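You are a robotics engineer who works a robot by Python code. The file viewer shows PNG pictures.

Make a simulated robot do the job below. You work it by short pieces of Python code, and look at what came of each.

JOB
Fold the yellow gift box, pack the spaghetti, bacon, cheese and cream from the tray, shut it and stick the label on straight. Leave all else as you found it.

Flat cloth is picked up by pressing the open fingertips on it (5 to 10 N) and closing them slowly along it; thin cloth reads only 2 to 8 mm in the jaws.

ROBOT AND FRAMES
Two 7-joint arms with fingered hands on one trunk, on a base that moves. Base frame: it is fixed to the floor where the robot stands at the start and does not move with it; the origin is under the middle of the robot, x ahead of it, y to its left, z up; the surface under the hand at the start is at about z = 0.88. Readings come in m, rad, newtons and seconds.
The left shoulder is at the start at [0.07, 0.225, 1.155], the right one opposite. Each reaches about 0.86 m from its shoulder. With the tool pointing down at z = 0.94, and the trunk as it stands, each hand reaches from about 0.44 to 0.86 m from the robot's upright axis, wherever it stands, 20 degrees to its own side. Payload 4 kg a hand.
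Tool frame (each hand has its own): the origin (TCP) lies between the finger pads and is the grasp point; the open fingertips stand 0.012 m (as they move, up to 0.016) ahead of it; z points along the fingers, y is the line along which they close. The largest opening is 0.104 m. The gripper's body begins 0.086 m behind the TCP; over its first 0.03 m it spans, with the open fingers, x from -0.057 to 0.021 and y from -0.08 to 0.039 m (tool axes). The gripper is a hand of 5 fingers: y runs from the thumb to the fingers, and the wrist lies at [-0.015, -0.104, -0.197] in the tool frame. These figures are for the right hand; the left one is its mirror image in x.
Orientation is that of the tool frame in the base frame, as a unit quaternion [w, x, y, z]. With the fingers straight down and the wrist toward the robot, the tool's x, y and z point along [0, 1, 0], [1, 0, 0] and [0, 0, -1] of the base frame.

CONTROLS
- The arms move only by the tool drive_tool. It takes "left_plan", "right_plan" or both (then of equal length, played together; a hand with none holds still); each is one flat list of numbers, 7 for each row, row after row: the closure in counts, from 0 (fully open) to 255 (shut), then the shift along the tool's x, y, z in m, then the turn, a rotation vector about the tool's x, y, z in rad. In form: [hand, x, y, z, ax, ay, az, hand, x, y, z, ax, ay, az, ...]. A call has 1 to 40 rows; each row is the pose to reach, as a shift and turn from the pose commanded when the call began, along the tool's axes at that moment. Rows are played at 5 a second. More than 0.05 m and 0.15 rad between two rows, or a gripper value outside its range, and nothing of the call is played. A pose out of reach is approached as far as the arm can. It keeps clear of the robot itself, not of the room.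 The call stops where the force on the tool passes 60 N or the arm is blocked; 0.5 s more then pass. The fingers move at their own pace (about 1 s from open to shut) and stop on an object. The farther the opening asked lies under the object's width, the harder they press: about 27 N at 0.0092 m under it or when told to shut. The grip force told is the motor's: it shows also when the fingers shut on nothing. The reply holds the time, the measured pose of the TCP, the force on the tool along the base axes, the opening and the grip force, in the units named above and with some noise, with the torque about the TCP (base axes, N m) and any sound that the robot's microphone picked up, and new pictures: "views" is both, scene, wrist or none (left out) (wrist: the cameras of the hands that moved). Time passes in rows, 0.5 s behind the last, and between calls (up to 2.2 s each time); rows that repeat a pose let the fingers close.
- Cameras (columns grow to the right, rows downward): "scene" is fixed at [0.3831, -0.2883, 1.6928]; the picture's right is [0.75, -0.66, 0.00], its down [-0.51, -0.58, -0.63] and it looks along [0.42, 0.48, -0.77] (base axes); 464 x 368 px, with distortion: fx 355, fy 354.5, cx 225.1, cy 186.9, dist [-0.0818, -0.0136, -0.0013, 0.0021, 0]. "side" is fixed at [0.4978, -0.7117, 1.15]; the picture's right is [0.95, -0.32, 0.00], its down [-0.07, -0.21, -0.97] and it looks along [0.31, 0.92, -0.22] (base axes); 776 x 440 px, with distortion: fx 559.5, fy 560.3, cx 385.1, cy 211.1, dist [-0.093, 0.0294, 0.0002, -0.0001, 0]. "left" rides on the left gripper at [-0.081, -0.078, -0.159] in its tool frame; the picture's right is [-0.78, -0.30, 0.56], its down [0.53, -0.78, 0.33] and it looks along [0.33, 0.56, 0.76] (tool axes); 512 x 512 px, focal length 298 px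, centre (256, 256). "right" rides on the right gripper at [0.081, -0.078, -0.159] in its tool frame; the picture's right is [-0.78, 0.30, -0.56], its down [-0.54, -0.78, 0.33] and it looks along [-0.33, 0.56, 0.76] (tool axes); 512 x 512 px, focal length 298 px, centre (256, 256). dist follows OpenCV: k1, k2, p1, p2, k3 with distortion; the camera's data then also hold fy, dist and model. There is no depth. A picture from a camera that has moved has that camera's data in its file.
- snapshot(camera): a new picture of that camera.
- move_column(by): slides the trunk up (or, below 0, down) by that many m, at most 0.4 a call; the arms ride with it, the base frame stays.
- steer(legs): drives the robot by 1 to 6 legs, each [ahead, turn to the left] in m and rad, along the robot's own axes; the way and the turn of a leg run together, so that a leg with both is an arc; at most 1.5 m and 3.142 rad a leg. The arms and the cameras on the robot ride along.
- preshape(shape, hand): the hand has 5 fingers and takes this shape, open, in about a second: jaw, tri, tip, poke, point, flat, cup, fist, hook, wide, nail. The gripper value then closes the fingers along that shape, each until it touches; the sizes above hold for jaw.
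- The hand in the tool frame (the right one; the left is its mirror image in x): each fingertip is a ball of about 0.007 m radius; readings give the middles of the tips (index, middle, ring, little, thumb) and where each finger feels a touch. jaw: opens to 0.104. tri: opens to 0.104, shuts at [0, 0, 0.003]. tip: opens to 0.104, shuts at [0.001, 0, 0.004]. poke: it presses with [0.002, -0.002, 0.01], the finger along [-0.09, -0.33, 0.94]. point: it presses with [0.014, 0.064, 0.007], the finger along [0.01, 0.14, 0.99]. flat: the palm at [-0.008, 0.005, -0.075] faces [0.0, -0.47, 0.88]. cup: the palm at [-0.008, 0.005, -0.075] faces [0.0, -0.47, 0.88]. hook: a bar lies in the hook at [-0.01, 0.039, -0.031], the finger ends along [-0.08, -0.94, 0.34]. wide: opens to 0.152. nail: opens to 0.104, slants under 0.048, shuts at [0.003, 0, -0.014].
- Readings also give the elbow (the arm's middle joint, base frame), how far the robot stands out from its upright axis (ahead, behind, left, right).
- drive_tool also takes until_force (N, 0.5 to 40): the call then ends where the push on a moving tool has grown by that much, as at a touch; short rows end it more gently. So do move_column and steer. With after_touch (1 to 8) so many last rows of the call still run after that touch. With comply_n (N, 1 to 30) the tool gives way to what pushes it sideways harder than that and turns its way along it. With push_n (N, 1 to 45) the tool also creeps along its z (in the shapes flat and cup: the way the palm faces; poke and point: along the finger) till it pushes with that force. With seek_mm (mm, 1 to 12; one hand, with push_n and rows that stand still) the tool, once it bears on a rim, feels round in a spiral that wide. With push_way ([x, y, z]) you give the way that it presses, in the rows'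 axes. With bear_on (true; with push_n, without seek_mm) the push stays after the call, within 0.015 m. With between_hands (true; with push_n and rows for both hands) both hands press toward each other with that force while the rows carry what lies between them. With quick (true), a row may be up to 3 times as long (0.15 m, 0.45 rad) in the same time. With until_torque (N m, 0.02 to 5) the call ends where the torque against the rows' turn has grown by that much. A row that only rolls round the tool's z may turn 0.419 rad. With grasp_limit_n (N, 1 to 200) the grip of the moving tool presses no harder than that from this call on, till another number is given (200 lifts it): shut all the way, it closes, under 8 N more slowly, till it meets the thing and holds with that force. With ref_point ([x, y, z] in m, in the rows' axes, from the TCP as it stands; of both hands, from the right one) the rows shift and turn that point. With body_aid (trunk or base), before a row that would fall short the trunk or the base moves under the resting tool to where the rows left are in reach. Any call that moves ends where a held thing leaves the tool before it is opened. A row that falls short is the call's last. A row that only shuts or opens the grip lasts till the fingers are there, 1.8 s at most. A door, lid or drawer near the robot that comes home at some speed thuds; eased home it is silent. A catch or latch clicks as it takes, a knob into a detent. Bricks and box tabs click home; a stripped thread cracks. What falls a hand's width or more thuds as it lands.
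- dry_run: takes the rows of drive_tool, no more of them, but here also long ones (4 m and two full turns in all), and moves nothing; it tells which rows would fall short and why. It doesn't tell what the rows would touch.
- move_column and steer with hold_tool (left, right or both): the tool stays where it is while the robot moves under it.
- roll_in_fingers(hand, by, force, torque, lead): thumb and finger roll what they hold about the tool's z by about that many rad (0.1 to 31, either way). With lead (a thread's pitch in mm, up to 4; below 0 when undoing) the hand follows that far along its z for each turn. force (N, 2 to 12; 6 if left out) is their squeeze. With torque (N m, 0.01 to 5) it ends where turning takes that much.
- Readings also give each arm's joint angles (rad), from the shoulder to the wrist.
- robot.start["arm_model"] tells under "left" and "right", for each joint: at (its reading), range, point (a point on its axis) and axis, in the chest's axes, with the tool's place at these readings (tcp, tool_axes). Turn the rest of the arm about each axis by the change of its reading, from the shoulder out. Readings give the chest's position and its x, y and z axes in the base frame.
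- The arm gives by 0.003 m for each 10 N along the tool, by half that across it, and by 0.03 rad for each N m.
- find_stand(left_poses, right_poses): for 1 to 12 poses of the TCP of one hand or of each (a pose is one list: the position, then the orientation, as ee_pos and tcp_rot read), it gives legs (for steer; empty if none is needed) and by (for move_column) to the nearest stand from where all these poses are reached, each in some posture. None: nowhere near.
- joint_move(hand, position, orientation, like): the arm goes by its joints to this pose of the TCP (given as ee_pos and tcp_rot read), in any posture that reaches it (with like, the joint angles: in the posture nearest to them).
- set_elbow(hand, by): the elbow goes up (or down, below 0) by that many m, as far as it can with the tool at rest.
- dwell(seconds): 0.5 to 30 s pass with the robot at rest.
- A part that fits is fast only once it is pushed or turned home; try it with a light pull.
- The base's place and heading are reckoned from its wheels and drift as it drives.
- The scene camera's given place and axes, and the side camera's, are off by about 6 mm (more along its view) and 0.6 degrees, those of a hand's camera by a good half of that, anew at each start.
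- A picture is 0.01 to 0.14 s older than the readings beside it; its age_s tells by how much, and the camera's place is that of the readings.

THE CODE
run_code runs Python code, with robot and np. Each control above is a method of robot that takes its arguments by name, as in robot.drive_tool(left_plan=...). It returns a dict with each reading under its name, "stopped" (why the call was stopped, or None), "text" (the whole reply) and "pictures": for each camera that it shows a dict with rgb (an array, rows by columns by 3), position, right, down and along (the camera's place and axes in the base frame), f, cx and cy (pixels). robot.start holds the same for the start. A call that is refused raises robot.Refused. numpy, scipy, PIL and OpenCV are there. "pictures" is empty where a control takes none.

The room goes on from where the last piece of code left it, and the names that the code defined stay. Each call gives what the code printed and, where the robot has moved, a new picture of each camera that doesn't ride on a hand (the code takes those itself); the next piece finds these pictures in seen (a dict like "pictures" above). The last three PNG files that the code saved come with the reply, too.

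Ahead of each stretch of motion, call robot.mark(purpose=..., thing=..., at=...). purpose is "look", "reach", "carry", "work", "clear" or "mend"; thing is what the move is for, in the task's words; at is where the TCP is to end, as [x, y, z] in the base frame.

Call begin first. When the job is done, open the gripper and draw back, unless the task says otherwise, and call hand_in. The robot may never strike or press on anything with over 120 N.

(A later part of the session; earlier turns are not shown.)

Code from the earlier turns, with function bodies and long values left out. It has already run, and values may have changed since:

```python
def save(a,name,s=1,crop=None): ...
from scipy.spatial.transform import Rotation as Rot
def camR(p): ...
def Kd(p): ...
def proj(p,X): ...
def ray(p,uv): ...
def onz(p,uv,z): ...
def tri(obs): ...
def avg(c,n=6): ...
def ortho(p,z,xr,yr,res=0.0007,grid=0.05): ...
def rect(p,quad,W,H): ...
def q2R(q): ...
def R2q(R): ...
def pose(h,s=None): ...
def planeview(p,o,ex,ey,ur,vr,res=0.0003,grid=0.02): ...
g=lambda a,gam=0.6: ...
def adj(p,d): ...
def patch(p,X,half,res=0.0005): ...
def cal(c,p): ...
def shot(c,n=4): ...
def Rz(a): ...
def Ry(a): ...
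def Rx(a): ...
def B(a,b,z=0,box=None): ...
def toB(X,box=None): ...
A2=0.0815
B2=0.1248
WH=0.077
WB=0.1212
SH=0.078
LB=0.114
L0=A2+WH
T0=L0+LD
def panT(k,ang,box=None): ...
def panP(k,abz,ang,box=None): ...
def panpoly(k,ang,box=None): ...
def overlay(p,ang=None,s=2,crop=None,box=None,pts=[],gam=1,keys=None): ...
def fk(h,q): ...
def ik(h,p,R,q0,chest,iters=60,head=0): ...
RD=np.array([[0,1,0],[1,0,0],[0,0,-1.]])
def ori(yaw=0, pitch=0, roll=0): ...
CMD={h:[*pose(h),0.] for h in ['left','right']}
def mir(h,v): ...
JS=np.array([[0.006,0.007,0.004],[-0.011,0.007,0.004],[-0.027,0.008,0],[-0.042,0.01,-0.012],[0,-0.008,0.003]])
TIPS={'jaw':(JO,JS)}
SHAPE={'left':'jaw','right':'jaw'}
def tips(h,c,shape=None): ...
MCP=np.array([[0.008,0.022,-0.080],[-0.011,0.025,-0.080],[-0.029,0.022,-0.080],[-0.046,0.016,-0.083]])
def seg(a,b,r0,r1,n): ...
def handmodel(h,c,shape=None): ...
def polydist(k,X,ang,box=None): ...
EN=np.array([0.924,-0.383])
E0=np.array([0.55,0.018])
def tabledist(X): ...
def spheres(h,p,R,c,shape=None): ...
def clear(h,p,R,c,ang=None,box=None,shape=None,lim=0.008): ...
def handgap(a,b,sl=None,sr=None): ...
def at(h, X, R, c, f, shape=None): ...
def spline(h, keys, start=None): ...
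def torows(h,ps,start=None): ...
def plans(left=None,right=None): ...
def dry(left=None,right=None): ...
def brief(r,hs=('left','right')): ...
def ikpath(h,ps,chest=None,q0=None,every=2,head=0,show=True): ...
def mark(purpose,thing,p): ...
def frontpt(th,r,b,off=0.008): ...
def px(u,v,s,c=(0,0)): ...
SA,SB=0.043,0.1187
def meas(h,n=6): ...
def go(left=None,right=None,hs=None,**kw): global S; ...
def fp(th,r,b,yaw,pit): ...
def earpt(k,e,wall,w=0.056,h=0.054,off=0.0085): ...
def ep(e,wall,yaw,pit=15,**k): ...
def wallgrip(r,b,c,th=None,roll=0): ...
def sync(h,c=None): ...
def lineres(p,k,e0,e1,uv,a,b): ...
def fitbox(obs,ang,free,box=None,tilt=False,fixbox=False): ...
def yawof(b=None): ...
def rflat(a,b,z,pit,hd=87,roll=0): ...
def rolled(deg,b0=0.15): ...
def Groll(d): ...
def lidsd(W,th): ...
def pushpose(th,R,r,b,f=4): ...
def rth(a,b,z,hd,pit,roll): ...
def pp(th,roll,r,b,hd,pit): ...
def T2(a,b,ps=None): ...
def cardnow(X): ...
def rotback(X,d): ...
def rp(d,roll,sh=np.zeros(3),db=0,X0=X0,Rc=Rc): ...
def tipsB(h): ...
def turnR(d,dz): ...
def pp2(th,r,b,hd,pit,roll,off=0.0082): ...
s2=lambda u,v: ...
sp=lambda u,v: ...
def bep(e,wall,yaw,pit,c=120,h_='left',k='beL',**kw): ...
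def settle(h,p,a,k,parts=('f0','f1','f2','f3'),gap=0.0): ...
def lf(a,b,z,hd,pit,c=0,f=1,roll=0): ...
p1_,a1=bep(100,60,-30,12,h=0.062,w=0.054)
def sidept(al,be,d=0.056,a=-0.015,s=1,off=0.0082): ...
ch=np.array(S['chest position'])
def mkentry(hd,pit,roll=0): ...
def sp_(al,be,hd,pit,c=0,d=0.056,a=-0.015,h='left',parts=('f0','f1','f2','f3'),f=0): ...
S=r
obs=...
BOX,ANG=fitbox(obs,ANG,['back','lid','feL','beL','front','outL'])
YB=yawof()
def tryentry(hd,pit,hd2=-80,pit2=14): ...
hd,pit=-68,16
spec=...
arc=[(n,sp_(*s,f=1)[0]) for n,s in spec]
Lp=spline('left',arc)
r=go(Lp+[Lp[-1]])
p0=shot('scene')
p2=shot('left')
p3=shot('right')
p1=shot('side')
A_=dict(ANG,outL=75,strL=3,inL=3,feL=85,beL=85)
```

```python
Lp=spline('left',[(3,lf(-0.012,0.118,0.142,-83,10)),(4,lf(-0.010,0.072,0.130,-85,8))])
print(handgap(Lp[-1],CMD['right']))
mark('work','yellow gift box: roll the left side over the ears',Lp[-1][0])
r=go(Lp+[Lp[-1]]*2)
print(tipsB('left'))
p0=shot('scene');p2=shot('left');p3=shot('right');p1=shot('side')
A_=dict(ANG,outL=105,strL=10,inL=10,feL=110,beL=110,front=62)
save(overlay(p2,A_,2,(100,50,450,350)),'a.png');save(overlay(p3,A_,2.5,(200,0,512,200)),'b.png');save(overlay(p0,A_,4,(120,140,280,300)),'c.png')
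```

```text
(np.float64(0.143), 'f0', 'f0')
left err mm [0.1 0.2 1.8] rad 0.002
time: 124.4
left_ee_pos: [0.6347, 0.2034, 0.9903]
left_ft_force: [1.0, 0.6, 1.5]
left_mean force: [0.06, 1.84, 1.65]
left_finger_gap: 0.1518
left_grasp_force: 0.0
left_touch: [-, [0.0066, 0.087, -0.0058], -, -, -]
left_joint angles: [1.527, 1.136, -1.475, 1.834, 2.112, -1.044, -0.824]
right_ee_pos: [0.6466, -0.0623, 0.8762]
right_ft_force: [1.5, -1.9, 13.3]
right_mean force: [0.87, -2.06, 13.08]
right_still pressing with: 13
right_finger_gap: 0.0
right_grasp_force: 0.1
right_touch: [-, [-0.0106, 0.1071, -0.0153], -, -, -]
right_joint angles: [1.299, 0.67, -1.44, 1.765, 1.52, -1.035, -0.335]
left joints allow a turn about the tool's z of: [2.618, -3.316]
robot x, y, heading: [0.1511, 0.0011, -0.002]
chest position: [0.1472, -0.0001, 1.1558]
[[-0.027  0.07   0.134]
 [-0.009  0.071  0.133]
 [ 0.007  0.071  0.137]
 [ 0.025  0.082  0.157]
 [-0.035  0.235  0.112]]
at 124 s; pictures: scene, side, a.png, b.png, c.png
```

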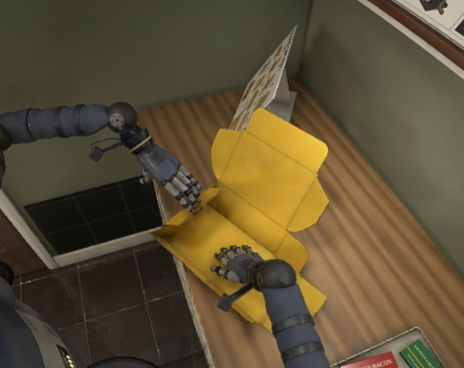

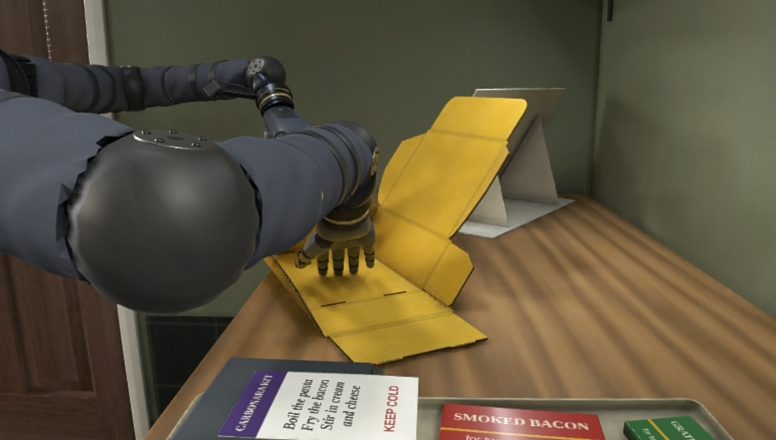

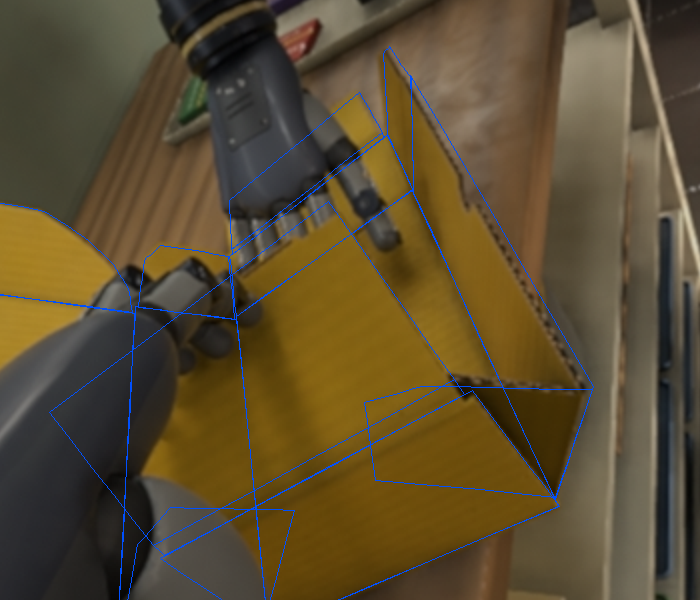

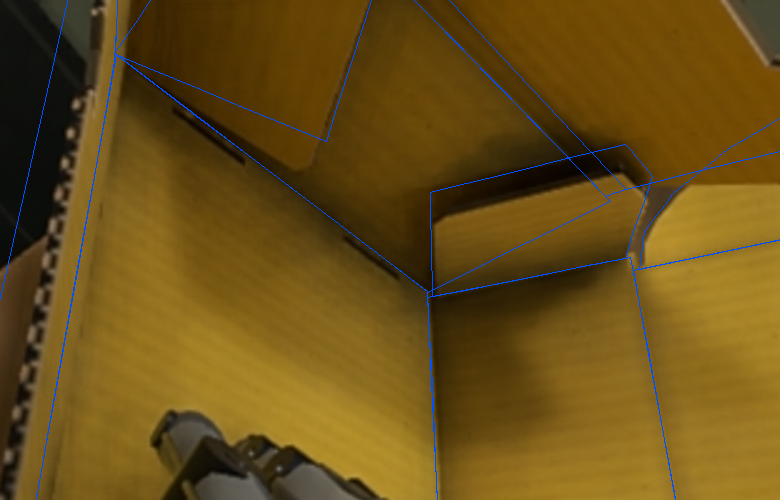

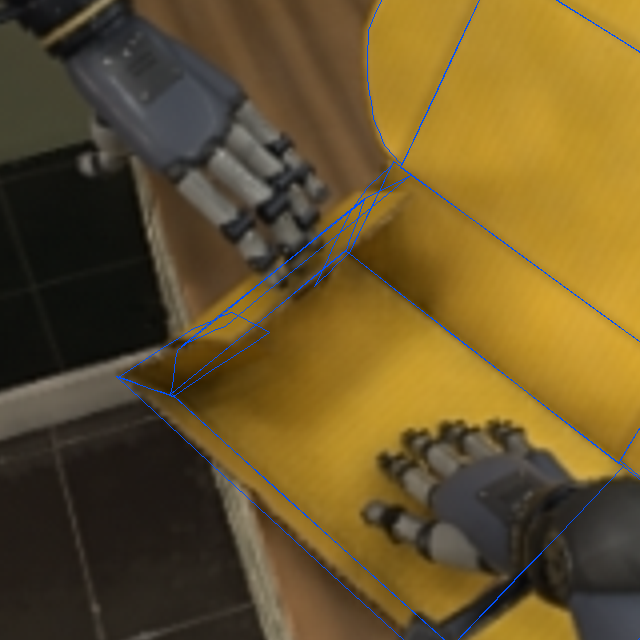

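```python
Lp=spline('left',[(3,lf(-0.009,0.068,0.117,-86,6)),(4,lf(-0.008,0.074,0.101,-87,4))])
mark('work','yellow gift box: roll the left side over the ears',Lp[-1][0])
r=go(Lp+[Lp[-1]]*2)
print(tipsB('left'))
p0=shot('scene');p2=shot('left');p3=shot('right');p1=shot('side')
A_=dict(ANG,outL=100,strL=30,inL=30,feL=120,beL=120,front=63)
save(overlay(p2,A_,2,(100,50,450,400)),'a.png');save(overlay(p3,A_,2.5,(200,0,512,200)),'b.png');save(overlay(p0,A_,4,(120,140,280,300)),'c.png')
```

```text
left err mm [-0.2 -1.9  3.4] rad 0.011
time: 126.4
left_ee_pos: [0.6386, 0.2057, 0.9684]
left_ft_force: [-0.5, 0.2, 5.6]
left_mean force: [-0.23, -0.1, 5.01]
left_finger_gap: 0.1519
left_grasp_force: 0.0
left_touch: [-, [0.0063, 0.0884, -0.0077], -, -, -]
left_joint angles: [1.508, 1.096, -1.491, 1.791, 2.075, -1.08, -0.859]
right_ee_pos: [0.6464, -0.0622, 0.8763]
right_ft_force: [1.5, -2.0, 13.8]
right_mean force: [0.9, -1.12, 12.45]
right_still pressing with: 13
right_finger_gap: 0.0
right_grasp_force: 0.1
right_touch: [-, [-0.0106, 0.1065, -0.0146], -, -, -]
right_joint angles: [1.3, 0.668, -1.442, 1.763, 1.52, -1.037, -0.335]
left joints allow a turn about the tool's z of: [2.443, -3.316]
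robot x, y, heading: [0.1511, 0.0011, -0.002]
chest position: [0.1468, -0.0003, 1.1558]
[[-0.025  0.07   0.107]
 [-0.007  0.07   0.107]
 [ 0.008  0.071  0.11 ]
 [ 0.027  0.079  0.131]
 [-0.028  0.236  0.095]]
at 126 s; pictures: scene, side, a.png, b.png, c.png
```

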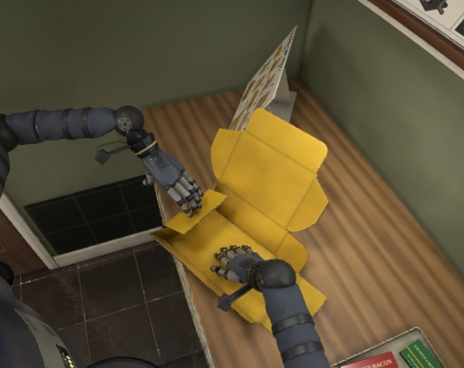

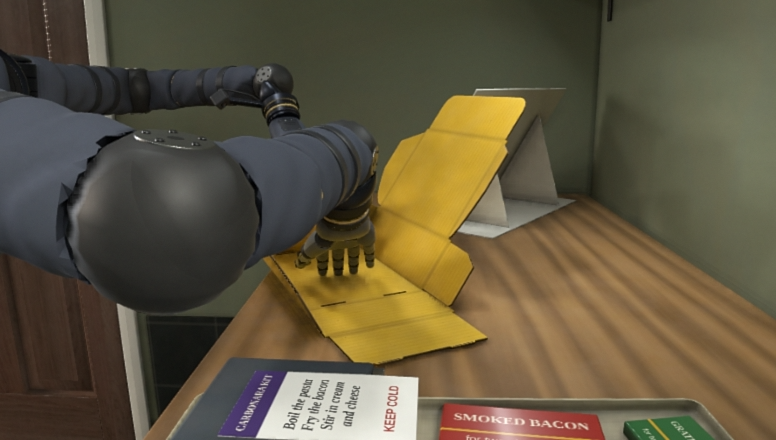

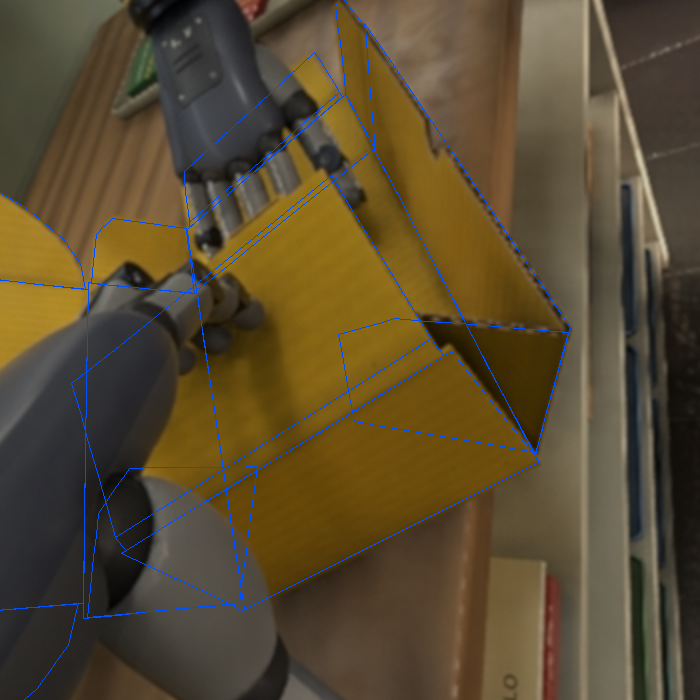

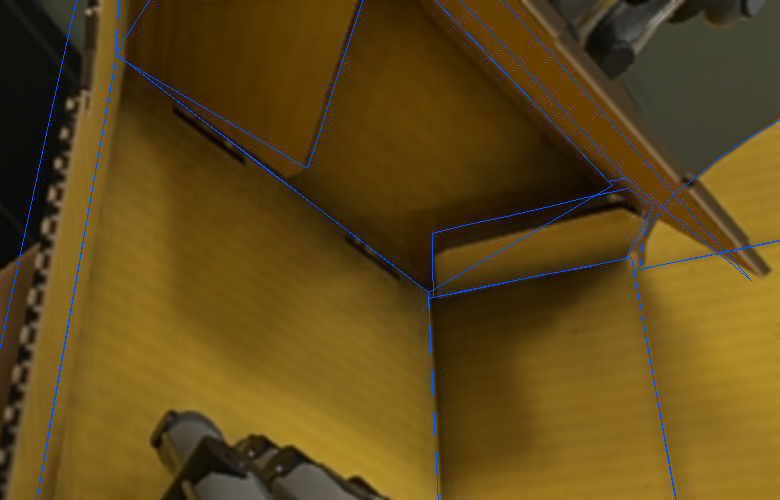

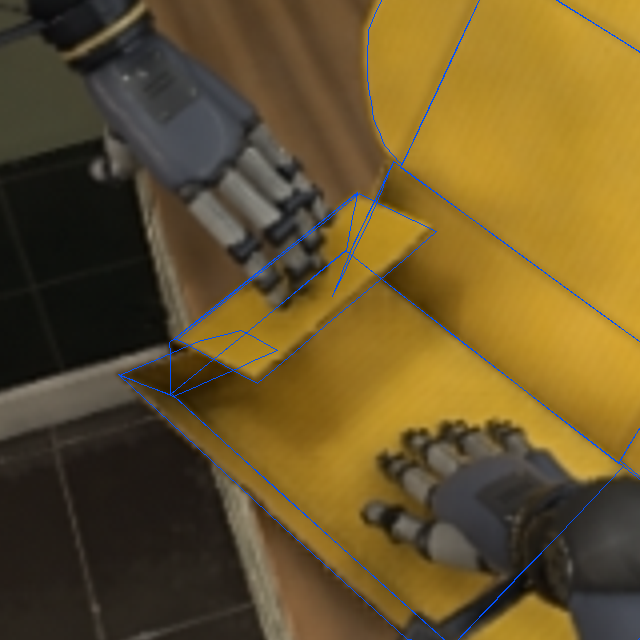

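```python
ANG.update(outL=95,strL=32,inL=32,feL=118,beL=118,front=63,back=54,lid=1.5)
T_=tips('right',0); di=T_[0]-MCP[0]; di/=np.linalg.norm(di); Kp=T_[0]-0.024*di
def tuckhook(th,hd,pit,lid=1.5,s=0.03,gap=0.0):
    a=dict(ANG,back=th,lid=lid); E=panP('tuck',[T0+s,-0.111,0],a); R=ori(YB+hd,pit)
    Rt,_=panT('tuck',a); u=Rt[:,0]; d=R@di; n=np.cross(u,d); n/=np.linalg.norm(n)
    if n@Rt[:,2]>0: n=-n
    return at('right',E+n*(0.0092+gap),R,0,Kp),a
q=np.array(S['right_joint angles'])
for th,hd,pit in [(54,52,12),(65,58,12),(78,66,12),(90,72,12)]:
    p,a=tuckhook(th,hd,pit); q,e,an,pts=ik('right',p[0],p[1],q,ch)
    print(th,np.round(toB(p[0]+p[1]@T_[0]),3),clear('right',*p,ang=a,lim=0.02),np.round(q,2),'%.0f'%(e*1000),handgap(CMD['left'],p)[0],np.round(pts[3],2))
H0,_=tuckhook(54,52,12,gap=0.006)
hdv=H0[1]@di; 
Rc=tuple(CMD['right'])
Rp=spline('right',[(4,(Rc[0]+[0,-0.01,0.075],Rc[1],0)),(8,(H0[0]+BOX['R']@[-0.10,-0.12,-0.01],ori(YB+56,8),0)),(5,(H0[0]+BOX['R']@[0.0,-0.06,0.0],H0[1],0)),(4,H0)])
print(torows('right',Rp)[1]); print([clear('right',*p,lim=0.012) for p in Rp[1:]])
q=ikpath('right',Rp,every=4)
```

```text
54 [ 0.251 -0.1    0.202] ['tuck-f0 1'] [ 1.54  0.3  -1.16  0.66  1.79 -1.13 -0.75] 0 0.265 [ 0.54 -0.3   1.15]
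65 [ 0.206 -0.098  0.227] ['tuck-f0 1'] [ 1.53  0.4  -1.11  0.85  1.79 -1.22 -0.73] 0 0.254 [ 0.53 -0.34  1.15]
78 [ 0.148 -0.095  0.247] ['lid-f0 20', 'tuck-f0 1'] [ 1.51  0.49 -1.05  1.03  1.84 -1.32 -0.73] 0 0.237 [ 0.52 -0.36  1.15]
90 [ 0.092 -0.093  0.253] ['lid-f0 16', 'tuck-f0 1'] [ 1.47  0.58 -1.01  1.23  1.88 -1.37 -0.71] 0 0.217 [ 0.5  -0.39  1.14]
[0.03988787 0.07069908]
[[], [], [], [], [], [], [], [], [], [], [], [], [], [], [], [], [], [], [], ['tuck-f0 7']]
0 [ 1.33  0.65 -1.43  1.75  1.53 -1.12 -0.32] e0 a0 elb [ 0.48 -0.41  1.09]
4 [ 1.43  0.69 -1.34  1.77  1.65 -1.24 -0.32] e0 a0 elb [ 0.48 -0.42  1.12]
8 [ 1.43  0.82 -1.21  1.48  1.8  -1.24 -0.58] e0 a0 elb [ 0.45 -0.45  1.13]
12 [ 1.46  0.66 -1.12  1.    1.84 -1.25 -0.79] e0 a0 elb [ 0.49 -0.41  1.13]
16 [ 1.55  0.31 -1.08  0.47  1.79 -1.23 -0.94] e0 a0 elb [ 0.54 -0.31  1.16]
20 [ 1.52  0.27 -1.08  0.61  1.72 -1.16 -0.78] e0 a0 elb [ 0.54 -0.3   1.15]
at 126 s; pictures: none, as the robot has not moved
```

```python
Lp=spline('left',[(3,lf(-0.008,0.085,0.102,-87,4))])
mark('work','yellow gift box: hold the left side wall',Lp[-1][0])
r=go(Lp,hs=['left'])
Rp=spline('right',[(4,(Rc[0]+[0,-0.01,0.08],Rc[1],0))])
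mark('reach','yellow gift box: lid, to stand the back wall up',H0[0])
r=go(right=Rp); sync('right')
H0,_=tuckhook(54,46,14,gap=0.007); hdv=H0[1]@di
Rp=spline('right',[(8,(H0[0]+BOX['R']@[-0.13,-0.11,-0.02],ori(YB+52,8),0)),(4,(H0[0]-hdv*0.05+BOX['R']@[0.002,-0.008,0.0],H0[1],0)),(4,H0)])
print([clear('right',*p,lim=0.01) for p in Rp])
r=go(right=Rp); print(tipsB('right'),tipsB('left'))
p0=shot('scene');p2=shot('left');p3=shot('right');p1=shot('side')
save(overlay(p2,ANG,2,(100,50,450,400)),'a.png');save(overlay(p0,ANG,3.5,(120,90,380,320)),'c.png')
```

```text
left err mm [-1.4 -2.   1.5] rad 0.005
time: 127.4
left_ee_pos: [0.6364, 0.2166, 0.9675]
left_ft_force: [-0.3, 0.9, 3.4]
left_finger_gap: 0.1512
left_grasp_force: 0.1
left_touch: [-, [0.0083, 0.0849, -0.0049], -, -, -]
left_joint angles: [1.503, 1.117, -1.484, 1.787, 2.082, -1.098, -0.88]
left joints allow a turn about the tool's z of: [2.443, -3.316]
robot x, y, heading: [0.1511, 0.0011, -0.002]
chest position: [0.147, -0.0002, 1.1557]
right err mm [-0.5  2.5 -5.7] rad 0.005
time: 128.8
left_ee_pos: [0.6381, 0.2191, 0.967]
left_ft_force: [-0.8, 0.9, 2.5]
left_finger_gap: 0.1519
left_grasp_force: 0.1
left_touch: [-, [0.0069, 0.0862, -0.0066], -, -, -]
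left_joint angles: [1.504, 1.117, -1.484, 1.785, 2.082, -1.103, -0.881]
right_ee_pos: [0.6458, -0.073, 0.9488]
right_ft_force: [-0.2, -0.3, -0.3]
right_finger_gap: 0.0
right_grasp_force: 0.0
right_joint angles: [1.442, 0.675, -1.395, 1.784, 1.635, -1.197, -0.298]
right joints allow a turn about the tool's z of: [3.142, -2.618]
robot x, y, heading: [0.1511, 0.0011, -0.002]
chest position: [0.1483, 0.0009, 1.1553]
[[], [], [], [], [], [], [], [], [], [], [], [], [], ['tuck-f0 10'], ['tuck-f0 8'], ['tuck-f0 8']]
right err mm [ 0.5 -1.7 -0.3] rad 0.008
time: 132.4
left_ee_pos: [0.6384, 0.2189, 0.967]
left_ft_force: [-0.8, 0.9, 2.3]
left_finger_gap: 0.1519
left_grasp_force: 0.0
left_touch: [-, [0.0061, 0.0866, -0.0059], -, -, -]
left_joint angles: [1.497, 1.117, -1.487, 1.785, 2.08, -1.094, -0.887]
right_ee_pos: [0.8964, -0.1005, 1.0379]
right_ft_force: [0.0, -0.2, -0.3]
right_finger_gap: 0.0
right_grasp_force: 0.2
right_joint angles: [1.503, 0.393, -1.21, 0.855, 1.733, -0.997, -0.553]
right joints allow a turn about the tool's z of: [2.094, -0.349]
robot x, y, heading: [0.1511, 0.0011, -0.002]
chest position: [0.148, 0.0004, 1.1593]
[[ 0.257 -0.107  0.202]
 [ 0.28  -0.114  0.199]
 [ 0.29  -0.138  0.202]
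 [ 0.289 -0.17   0.211]
 [ 0.205 -0.118  0.215]] [[-0.024  0.083  0.105]
 [-0.007  0.084  0.104]
 [ 0.009  0.084  0.108]
 [ 0.028  0.092  0.129]
 [-0.027  0.25   0.094]]
at 133 s; pictures: scene, side, a.png, c.png
```

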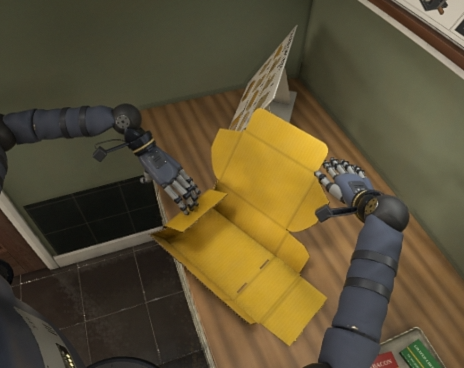

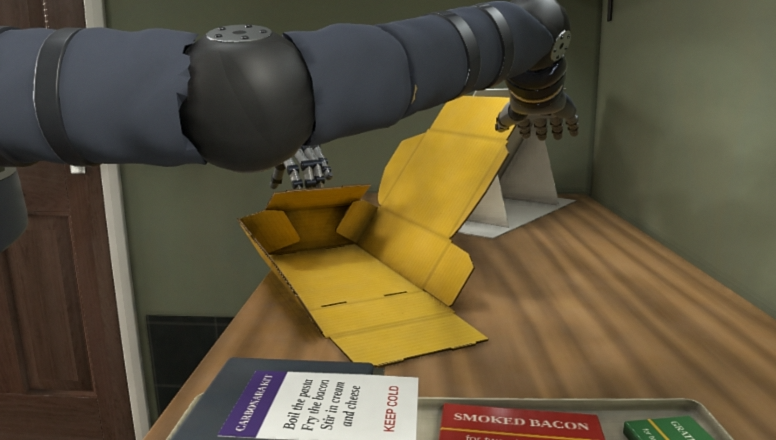

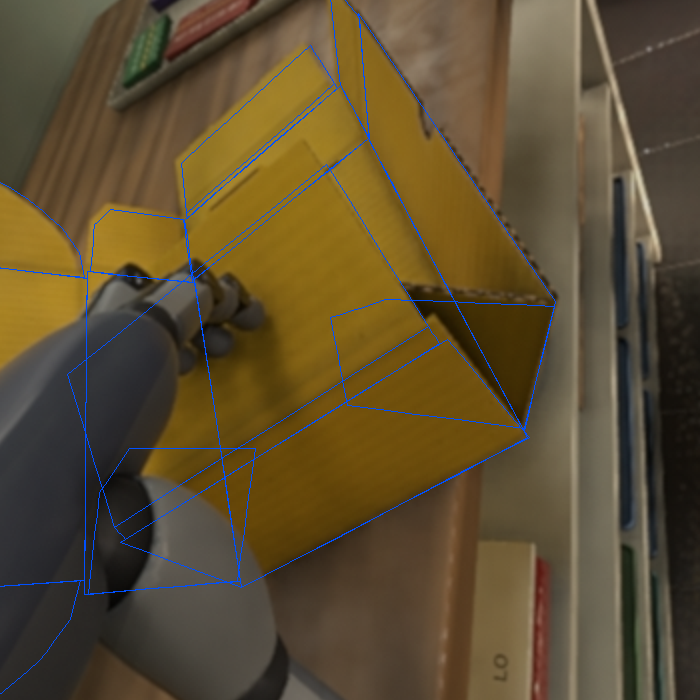

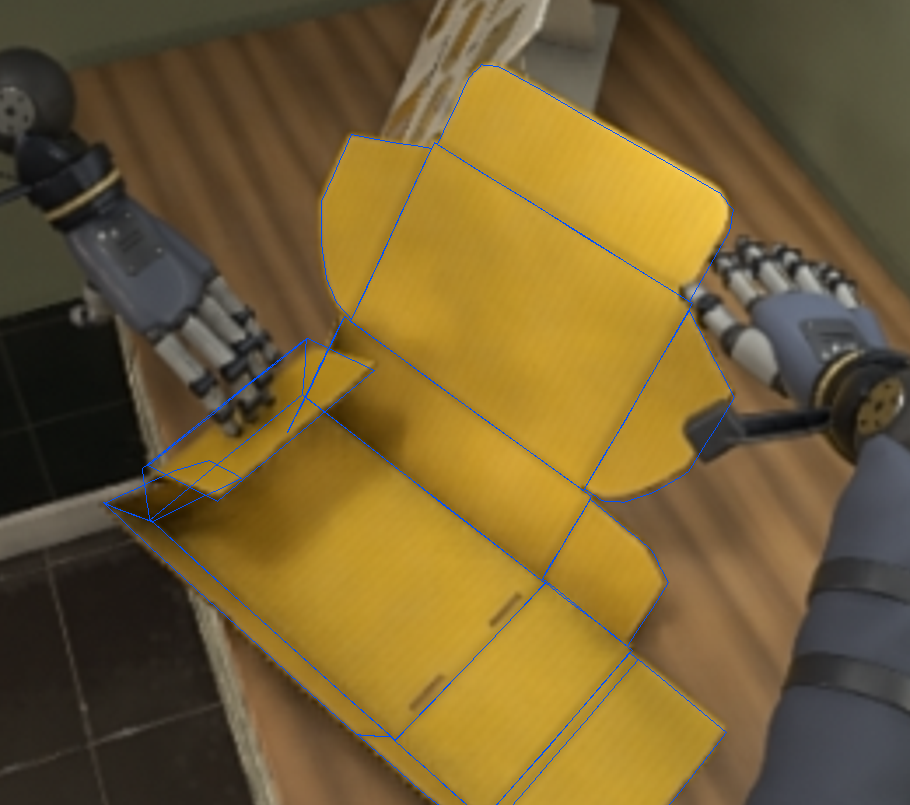

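```python
Kp=T_[0]-0.032*di
Rp=spline('right',[(3,tuckhook(55,52,14)[0]),(4,tuckhook(66,60,13,lid=3)[0]),(4,tuckhook(78,68,12,lid=4)[0]),(4,tuckhook(88,72,12,lid=5)[0])])
Lp=spline('left',[(3,lf(-0.008,0.083,0.098,-87,4))])
mark('work','yellow gift box: stand the back wall up',Rp[-1][0])
r=go(Lp,Rp+[Rp[-1]]); print(tipsB('right'))
p0=shot('scene');p2=shot('left');p3=shot('right');p1=shot('side')
A_=dict(ANG,back=88,lid=5,beL=95)
save(overlay(p1,A_,4,(220,130,500,370)),'a.png');save(overlay(p0,A_,3.5,(120,90,380,340)),'c.png')
```

```text
left err mm [-0.4 -0.2  0.2] rad 0.006
right err mm [ 0.2  0.2 -0.2] rad 0.009
time: 136.2
left_ee_pos: [0.6375, 0.2164, 0.9622]
left_ft_force: [-0.3, 1.2, 2.7]
left_finger_gap: 0.1519
left_grasp_force: 0.1
left_touch: [[-0.0108, 0.0908, -0.0117], -, -, -, -]
left_joint angles: [1.496, 1.114, -1.485, 1.784, 2.079, -1.094, -0.885]
right_ee_pos: [0.7663, -0.1073, 1.0905]
right_ft_force: [0.2, -1.3, -0.4]
right_finger_gap: 0.0
right_grasp_force: 0.1
right_touch: [[0.0186, 0.0307, -0.0781], -, -, -, [0.0229, 0.0242, -0.0644]]
right_joint angles: [1.527, 0.606, -1.134, 1.244, 1.96, -1.302, -0.716]
left joints allow a turn about the tool's z of: [2.443, -3.316]
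right joints allow a turn about the tool's z of: [3.491, -0.873]
robot x, y, heading: [0.1511, 0.0011, -0.002]
chest position: [0.1487, 0.0007, 1.1555]
[[ 0.089 -0.084  0.252]
 [ 0.115 -0.081  0.248]
 [ 0.134 -0.097  0.251]
 [ 0.148 -0.126  0.261]
 [ 0.05  -0.116  0.266]]
at 136 s; pictures: scene, side, a.png, c.png
```

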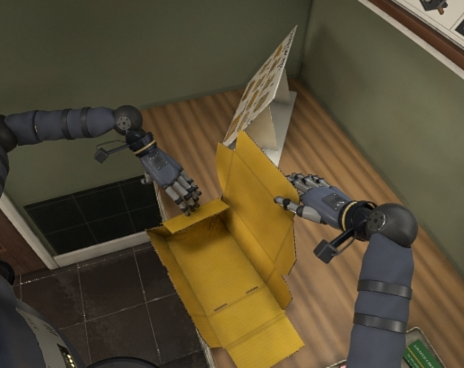

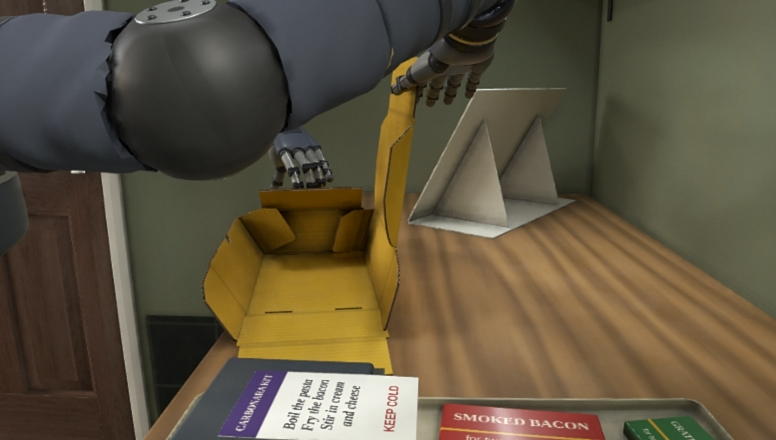

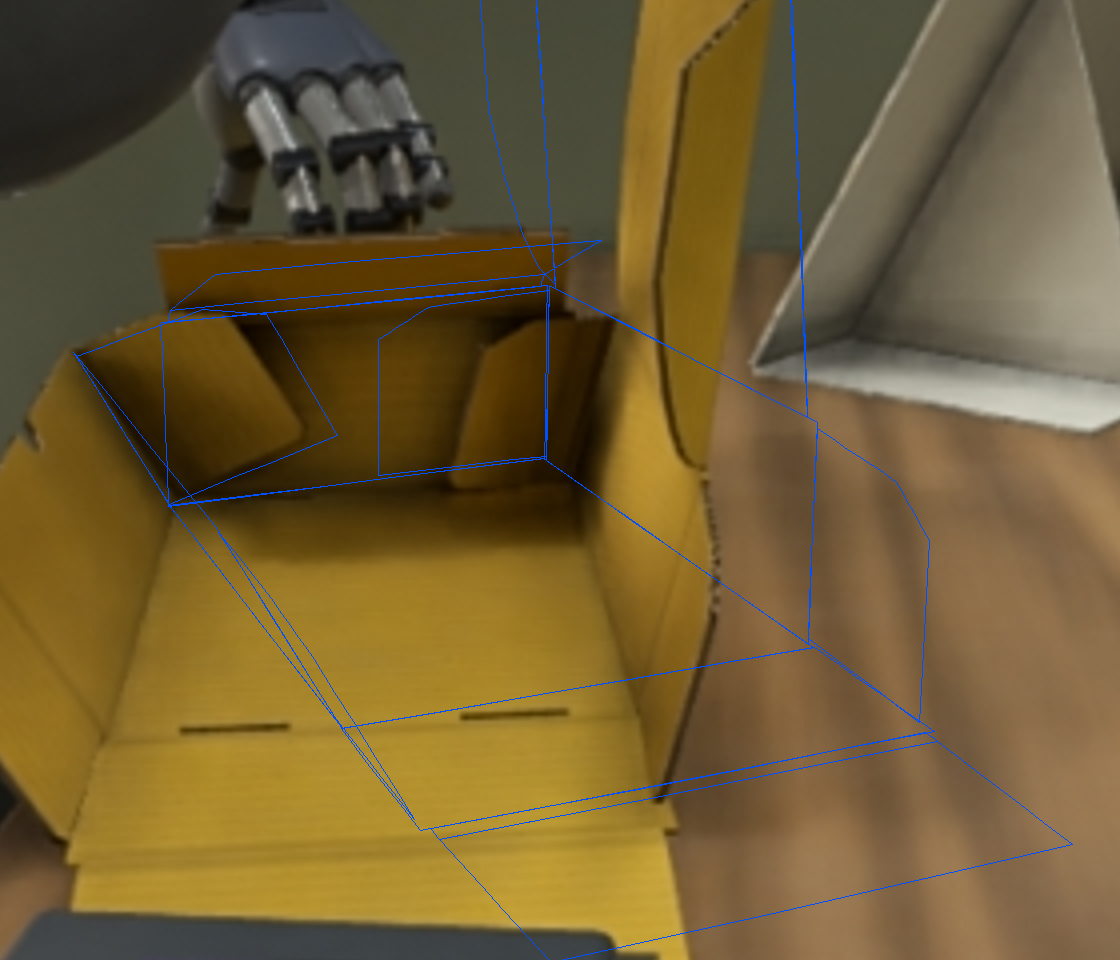

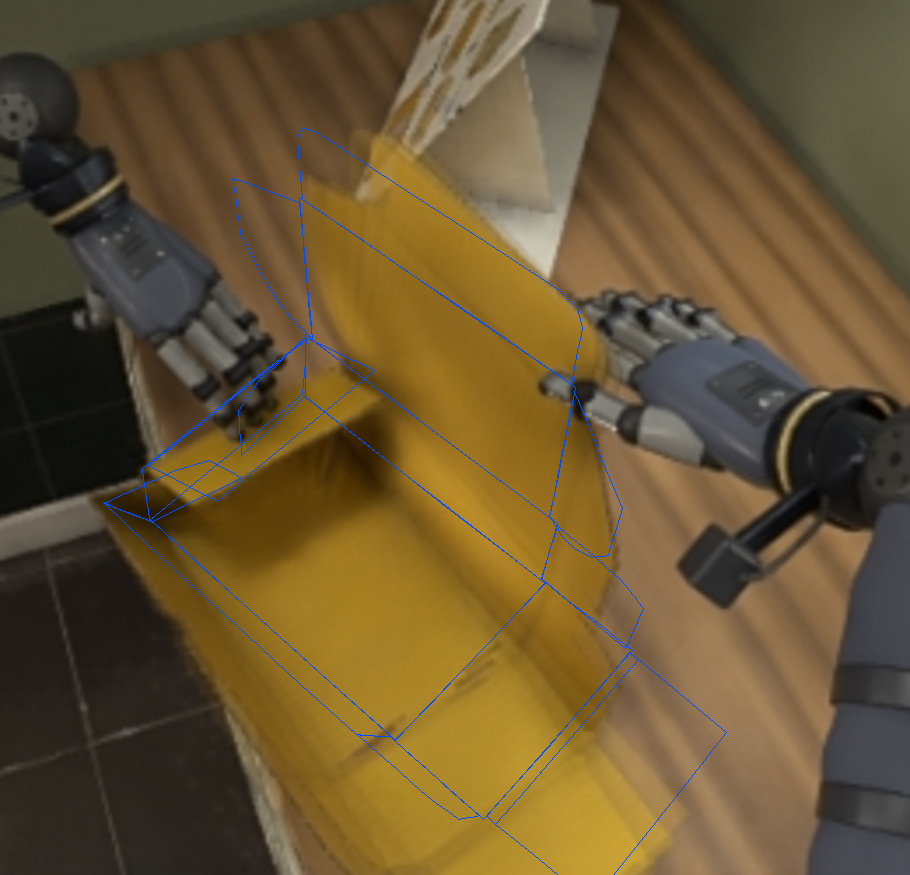

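```python
p0=shot('scene');p2=shot('left');p3=shot('right');p1=shot('side')
save(g(p1['rgb'],0.7),'a.png',4,(190,130,440,380));save(g(p0['rgb'],0.8),'b.png',4,(120,110,340,368));save(g(p2['rgb'],0.7),'c.png',2,(100,50,512,450))
```

```text
at 136 s; pictures: a.png, b.png, c.png
```

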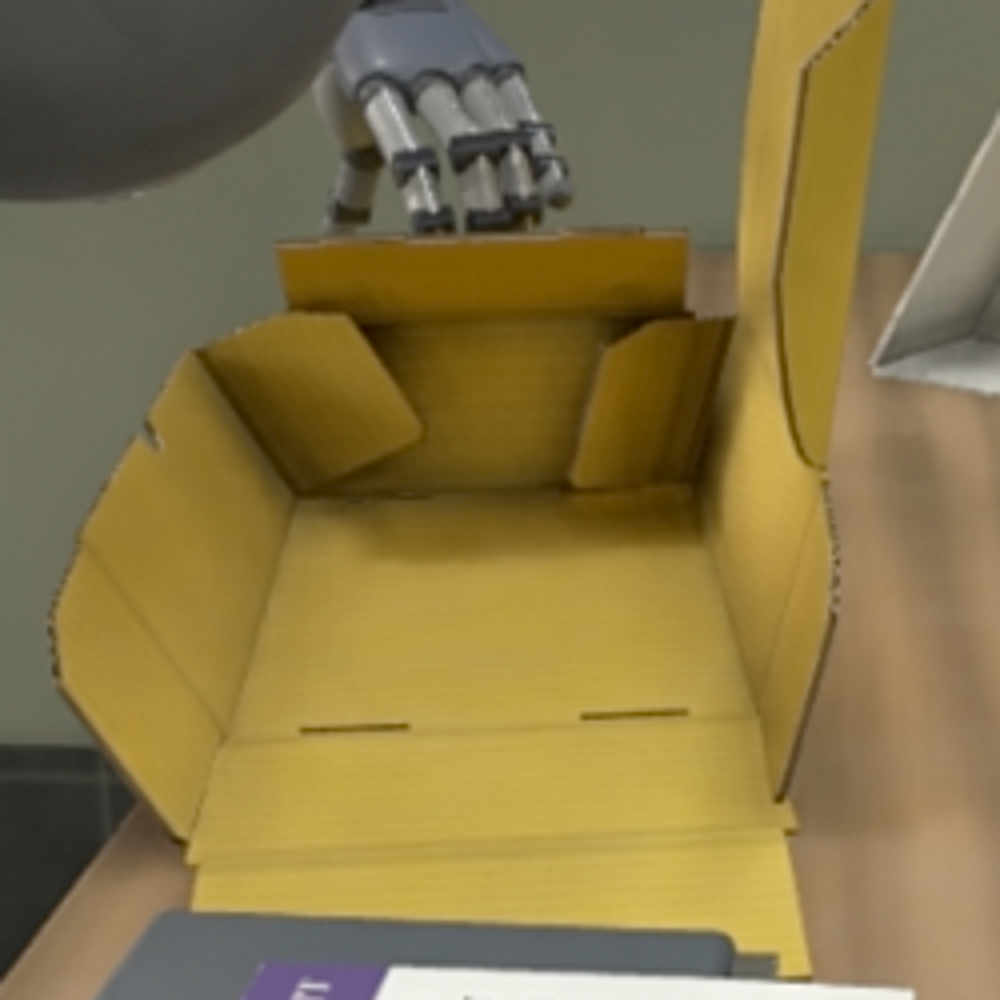

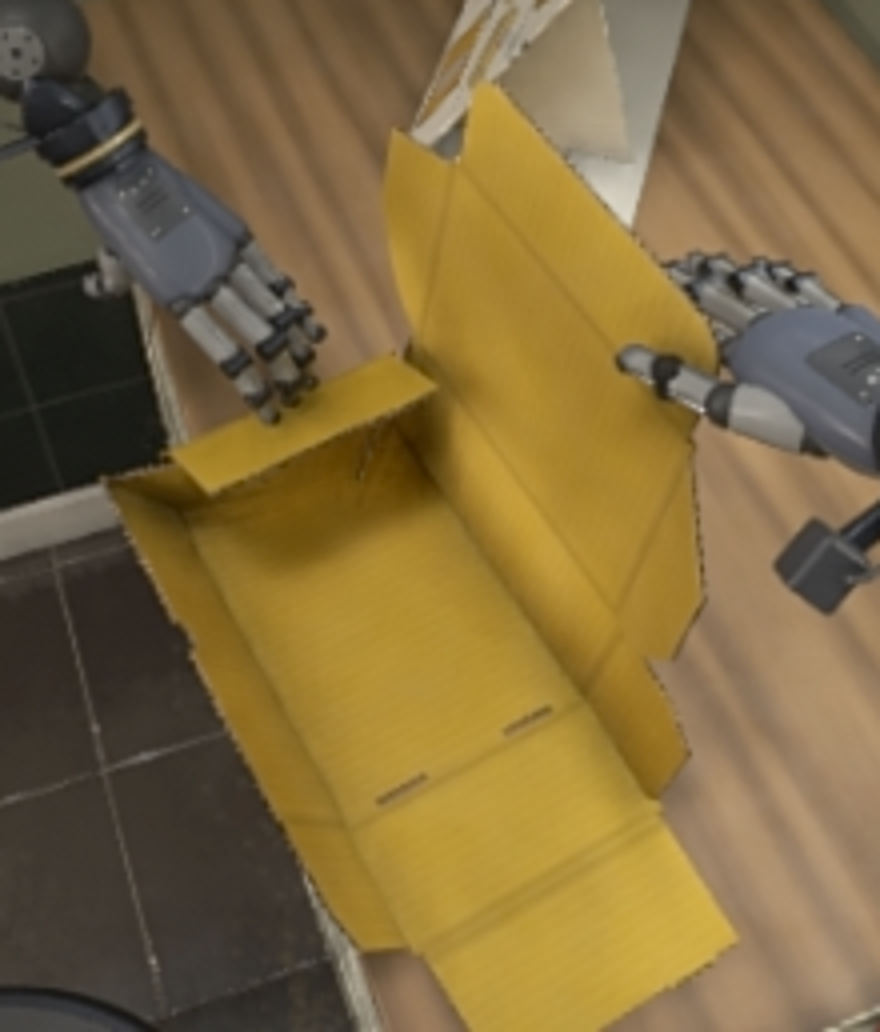

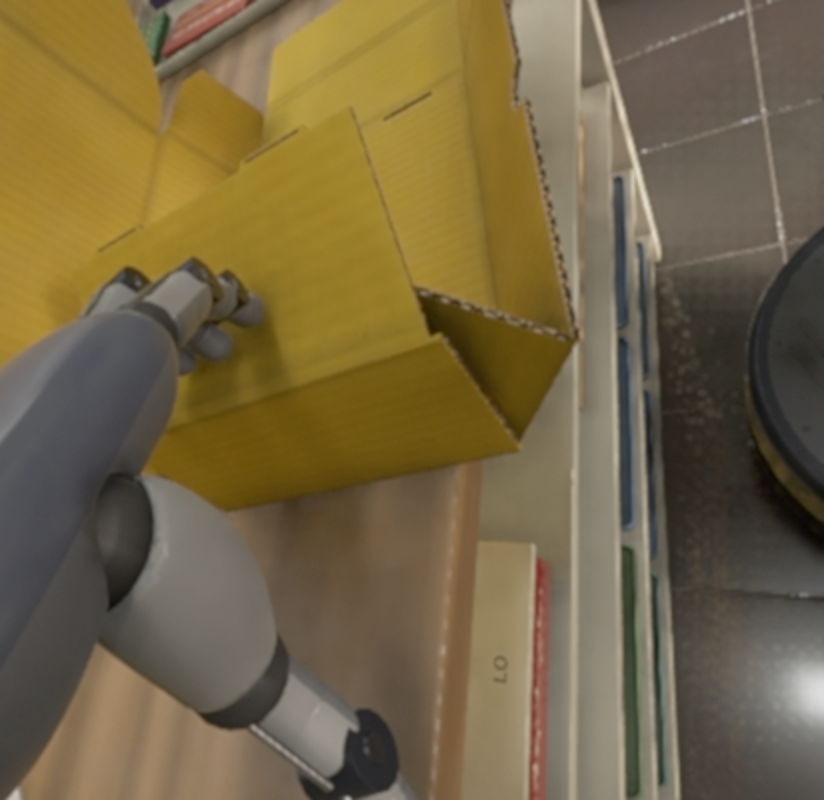

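```python
s1=lambda u,v:px(u,v,4,(190,130)); s0=lambda u,v:px(u,v,4,(120,110)); s2=lambda u,v:px(u,v,2,(100,50))
EI=0.286
obs=[(p1,'base',(-SA,-SB),s1(354,728)),(p1,'base',(SA,-SB),s1(634,713)),(p0,'base',(-SA,-SB),s0(402,790)),(p0,'base',(SA,-SB),s0(527,721)),(p0,'inR',(0.076,-EI),s0(739,939)),(p2,'base',(-SA,-SB),s2(408,106)),
(p1,'inL',(-0.076,EI,0),s1(277,244)),(p1,'inL',(0.076,EI,0),s1(688,232)),(p0,'inL',(-0.076,EI,0),s0(211,494)),(p0,'inL',(0.076,EI,0),s0(437,387)),(p2,'inL',(-0.076,EI,-0.001),s2(352,108)),
(p2,'outL',(-0.082,B2+SH,-0.001),s2(442,337)),(p2,'outL',(-0.082,B2,-0.001),s2(518,451)),(p2,'front',(-A2-WH,WB,0),s2(574,339)),(p1,'front',(-A2-WH,WB,0),s1(193,352)),(p1,'front',(-A2-WH,-WB,0),s1(79,541)),(p0,'front',(-A2-WH,WB,0),s0(104,480)),
(p1,'feL',(-A2-0.06,0.199,0),s1(350,315)),(p1,'feL',(-A2-0.003,0.199,0),s1(428,433)),(p1,'beL',(A2+0.06,0.199,0),s1(604,347)),(p1,'beL',(A2+0.003,0.199,0),s1(571,486)),(p1,'back',(L0-0.002,WB,0),s1(733,318)),(p1,'lid',(L0,-LB),s1(824,471)),(p0,'lid',(T0,LB),s0(458,160)),(p0,'dfL',(L0+0.128,0.183),s0(392,128)),(p0,'beR',(A2+0.06,-0.199,0),s0(690,752))]
ANG['strL']=30
BOX,ANG=fitbox(obs,dict(ANG,back=80),['outL','inL','front','feL','beL','back','lid'],box=dict(o=BOX['o'],R=Rz(-15))); YB=yawof()
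print(tipsB('left'),tipsB('right'))
print([ (k,np.round(toB(panpoly(k,ANG)),3).tolist()) for k in ['inL','feL','beL']])
print('edge dist of base corners',np.round((panpoly('base',ANG)[:,:2]-E0)@EN,3))
```

```text
o [0.6414, 0.0392, 0.882] zyx [-11.67, 0.0, 0.0] {'outL': 98.5, 'inL': 20.2, 'front': 59.8, 'feL': 119.2, 'beL': 133.2, 'back': 74.7, 'lid': 7.3} res [0.7, 0.4, 0.8, 0.7, 0.4, 0.2, 0.4, 0.2, 0.7, 0.6, 0.1, 1.2, -0.3, 0.0, 1.5, 0.0, 0.3, 0.6, 1.8, 0.8, -0.1, -1.7, -0.0, 2.1, 2.1, 1.0, 1.1, -0.1, -0.6, -0.9, 0.6, -0.7, -0.1, -0.1, 0.4, 0.3, 1.0, 1.1, -0.1, 0.8, -0.8, 0.9, 2.1, -0.4, -1.0, 1.4, -0.0, 0.6, 0.3, 0.2, 1.0, 0.9]
[[-0.017  0.093  0.101]
 [-0.     0.101  0.1  ]
 [ 0.014  0.104  0.104]
 [ 0.029  0.117  0.124]
 [-0.069  0.252  0.089]] [[ 0.14  -0.03   0.252]
 [ 0.164 -0.019  0.248]
 [ 0.187 -0.029  0.251]
 [ 0.209 -0.052  0.261]
 [ 0.112 -0.073  0.266]]
[('inL', [[-0.079, 0.109, 0.083], [0.079, 0.109, 0.083], [0.076, 0.044, 0.122], [-0.076, 0.044, 0.122]]), ('feL', [[-0.083, 0.121, 0.002], [-0.024, 0.083, 0.036], [-0.053, 0.083, 0.086], [-0.076, 0.094, 0.087], [-0.119, 0.121, 0.065]]), ('beL', [[0.082, 0.121, 0.002], [0.027, 0.068, 0.017], [0.043, 0.068, 0.073], [0.061, 0.083, 0.08], [0.101, 0.121, 0.072]])]
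edge dist of base corners [ 0.02   0.18   0.133 -0.027]
at 136 s; pictures: none, as the robot has not moved
```

```python
sync('left')
Lc=tuple(CMD['left']); print(np.round(Rot.from_matrix(BOX['R'].T@Lc[1]@RD.T).as_euler('ZXY',degrees=True),1))
Lp=spline('left',[(4,lf(-0.014,0.088,0.091,-76,2,0,0)),(4,lf(-0.013,0.098,0.087,-80,2,0,0))])
mark('work','yellow gift box: press the left inner wall flat',Lp[-1][0])
r=go(Lp+[Lp[-1]]); print(tipsB('left'))
p1=shot('side');p2=shot('left')
A_=dict(ANG,outL=91,strL=45,inL=42)
save(overlay(p1,A_,4,(190,150,440,350),gam=0.7),'a.png');save(overlay(p2,A_,2,(100,50,450,350),gam=0.7),'b.png')
```

```text
[-70.1  -0.1  -4.2]
left err mm [ 1.5 -0.5  4.8] rad 0.014
time: 138.6
left_ee_pos: [0.6583, 0.2183, 0.9564]
left_ft_force: [-2.2, -0.5, 8.1]
left_finger_gap: 0.152
left_grasp_force: 0.1
left_touch: [-, [0.0072, 0.0912, -0.0085], -, -, -]
left_joint angles: [1.477, 1.004, -1.464, 1.621, 2.124, -1.236, -1.087]
right_ee_pos: [0.766, -0.109, 1.0909]
right_ft_force: [0.9, 0.1, -0.3]
right_finger_gap: 0.0961
right_grasp_force: 0.0
right_touch: [[0.0185, 0.0303, -0.0785], -, -, -, [0.022, 0.0249, -0.0651]]
right_joint angles: [1.529, 0.604, -1.136, 1.243, 1.958, -1.304, -0.717]
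left joints allow a turn about the tool's z of: [2.269, -3.491]
robot x, y, heading: [0.1511, 0.0011, -0.002]
chest position: [0.1473, -0.0008, 1.155]
[[-0.012  0.098  0.092]
 [ 0.006  0.096  0.093]
 [ 0.021  0.101  0.096]
 [ 0.038  0.111  0.117]
 [-0.035  0.262  0.085]]
at 139 s; pictures: scene, side, a.png, b.png
```

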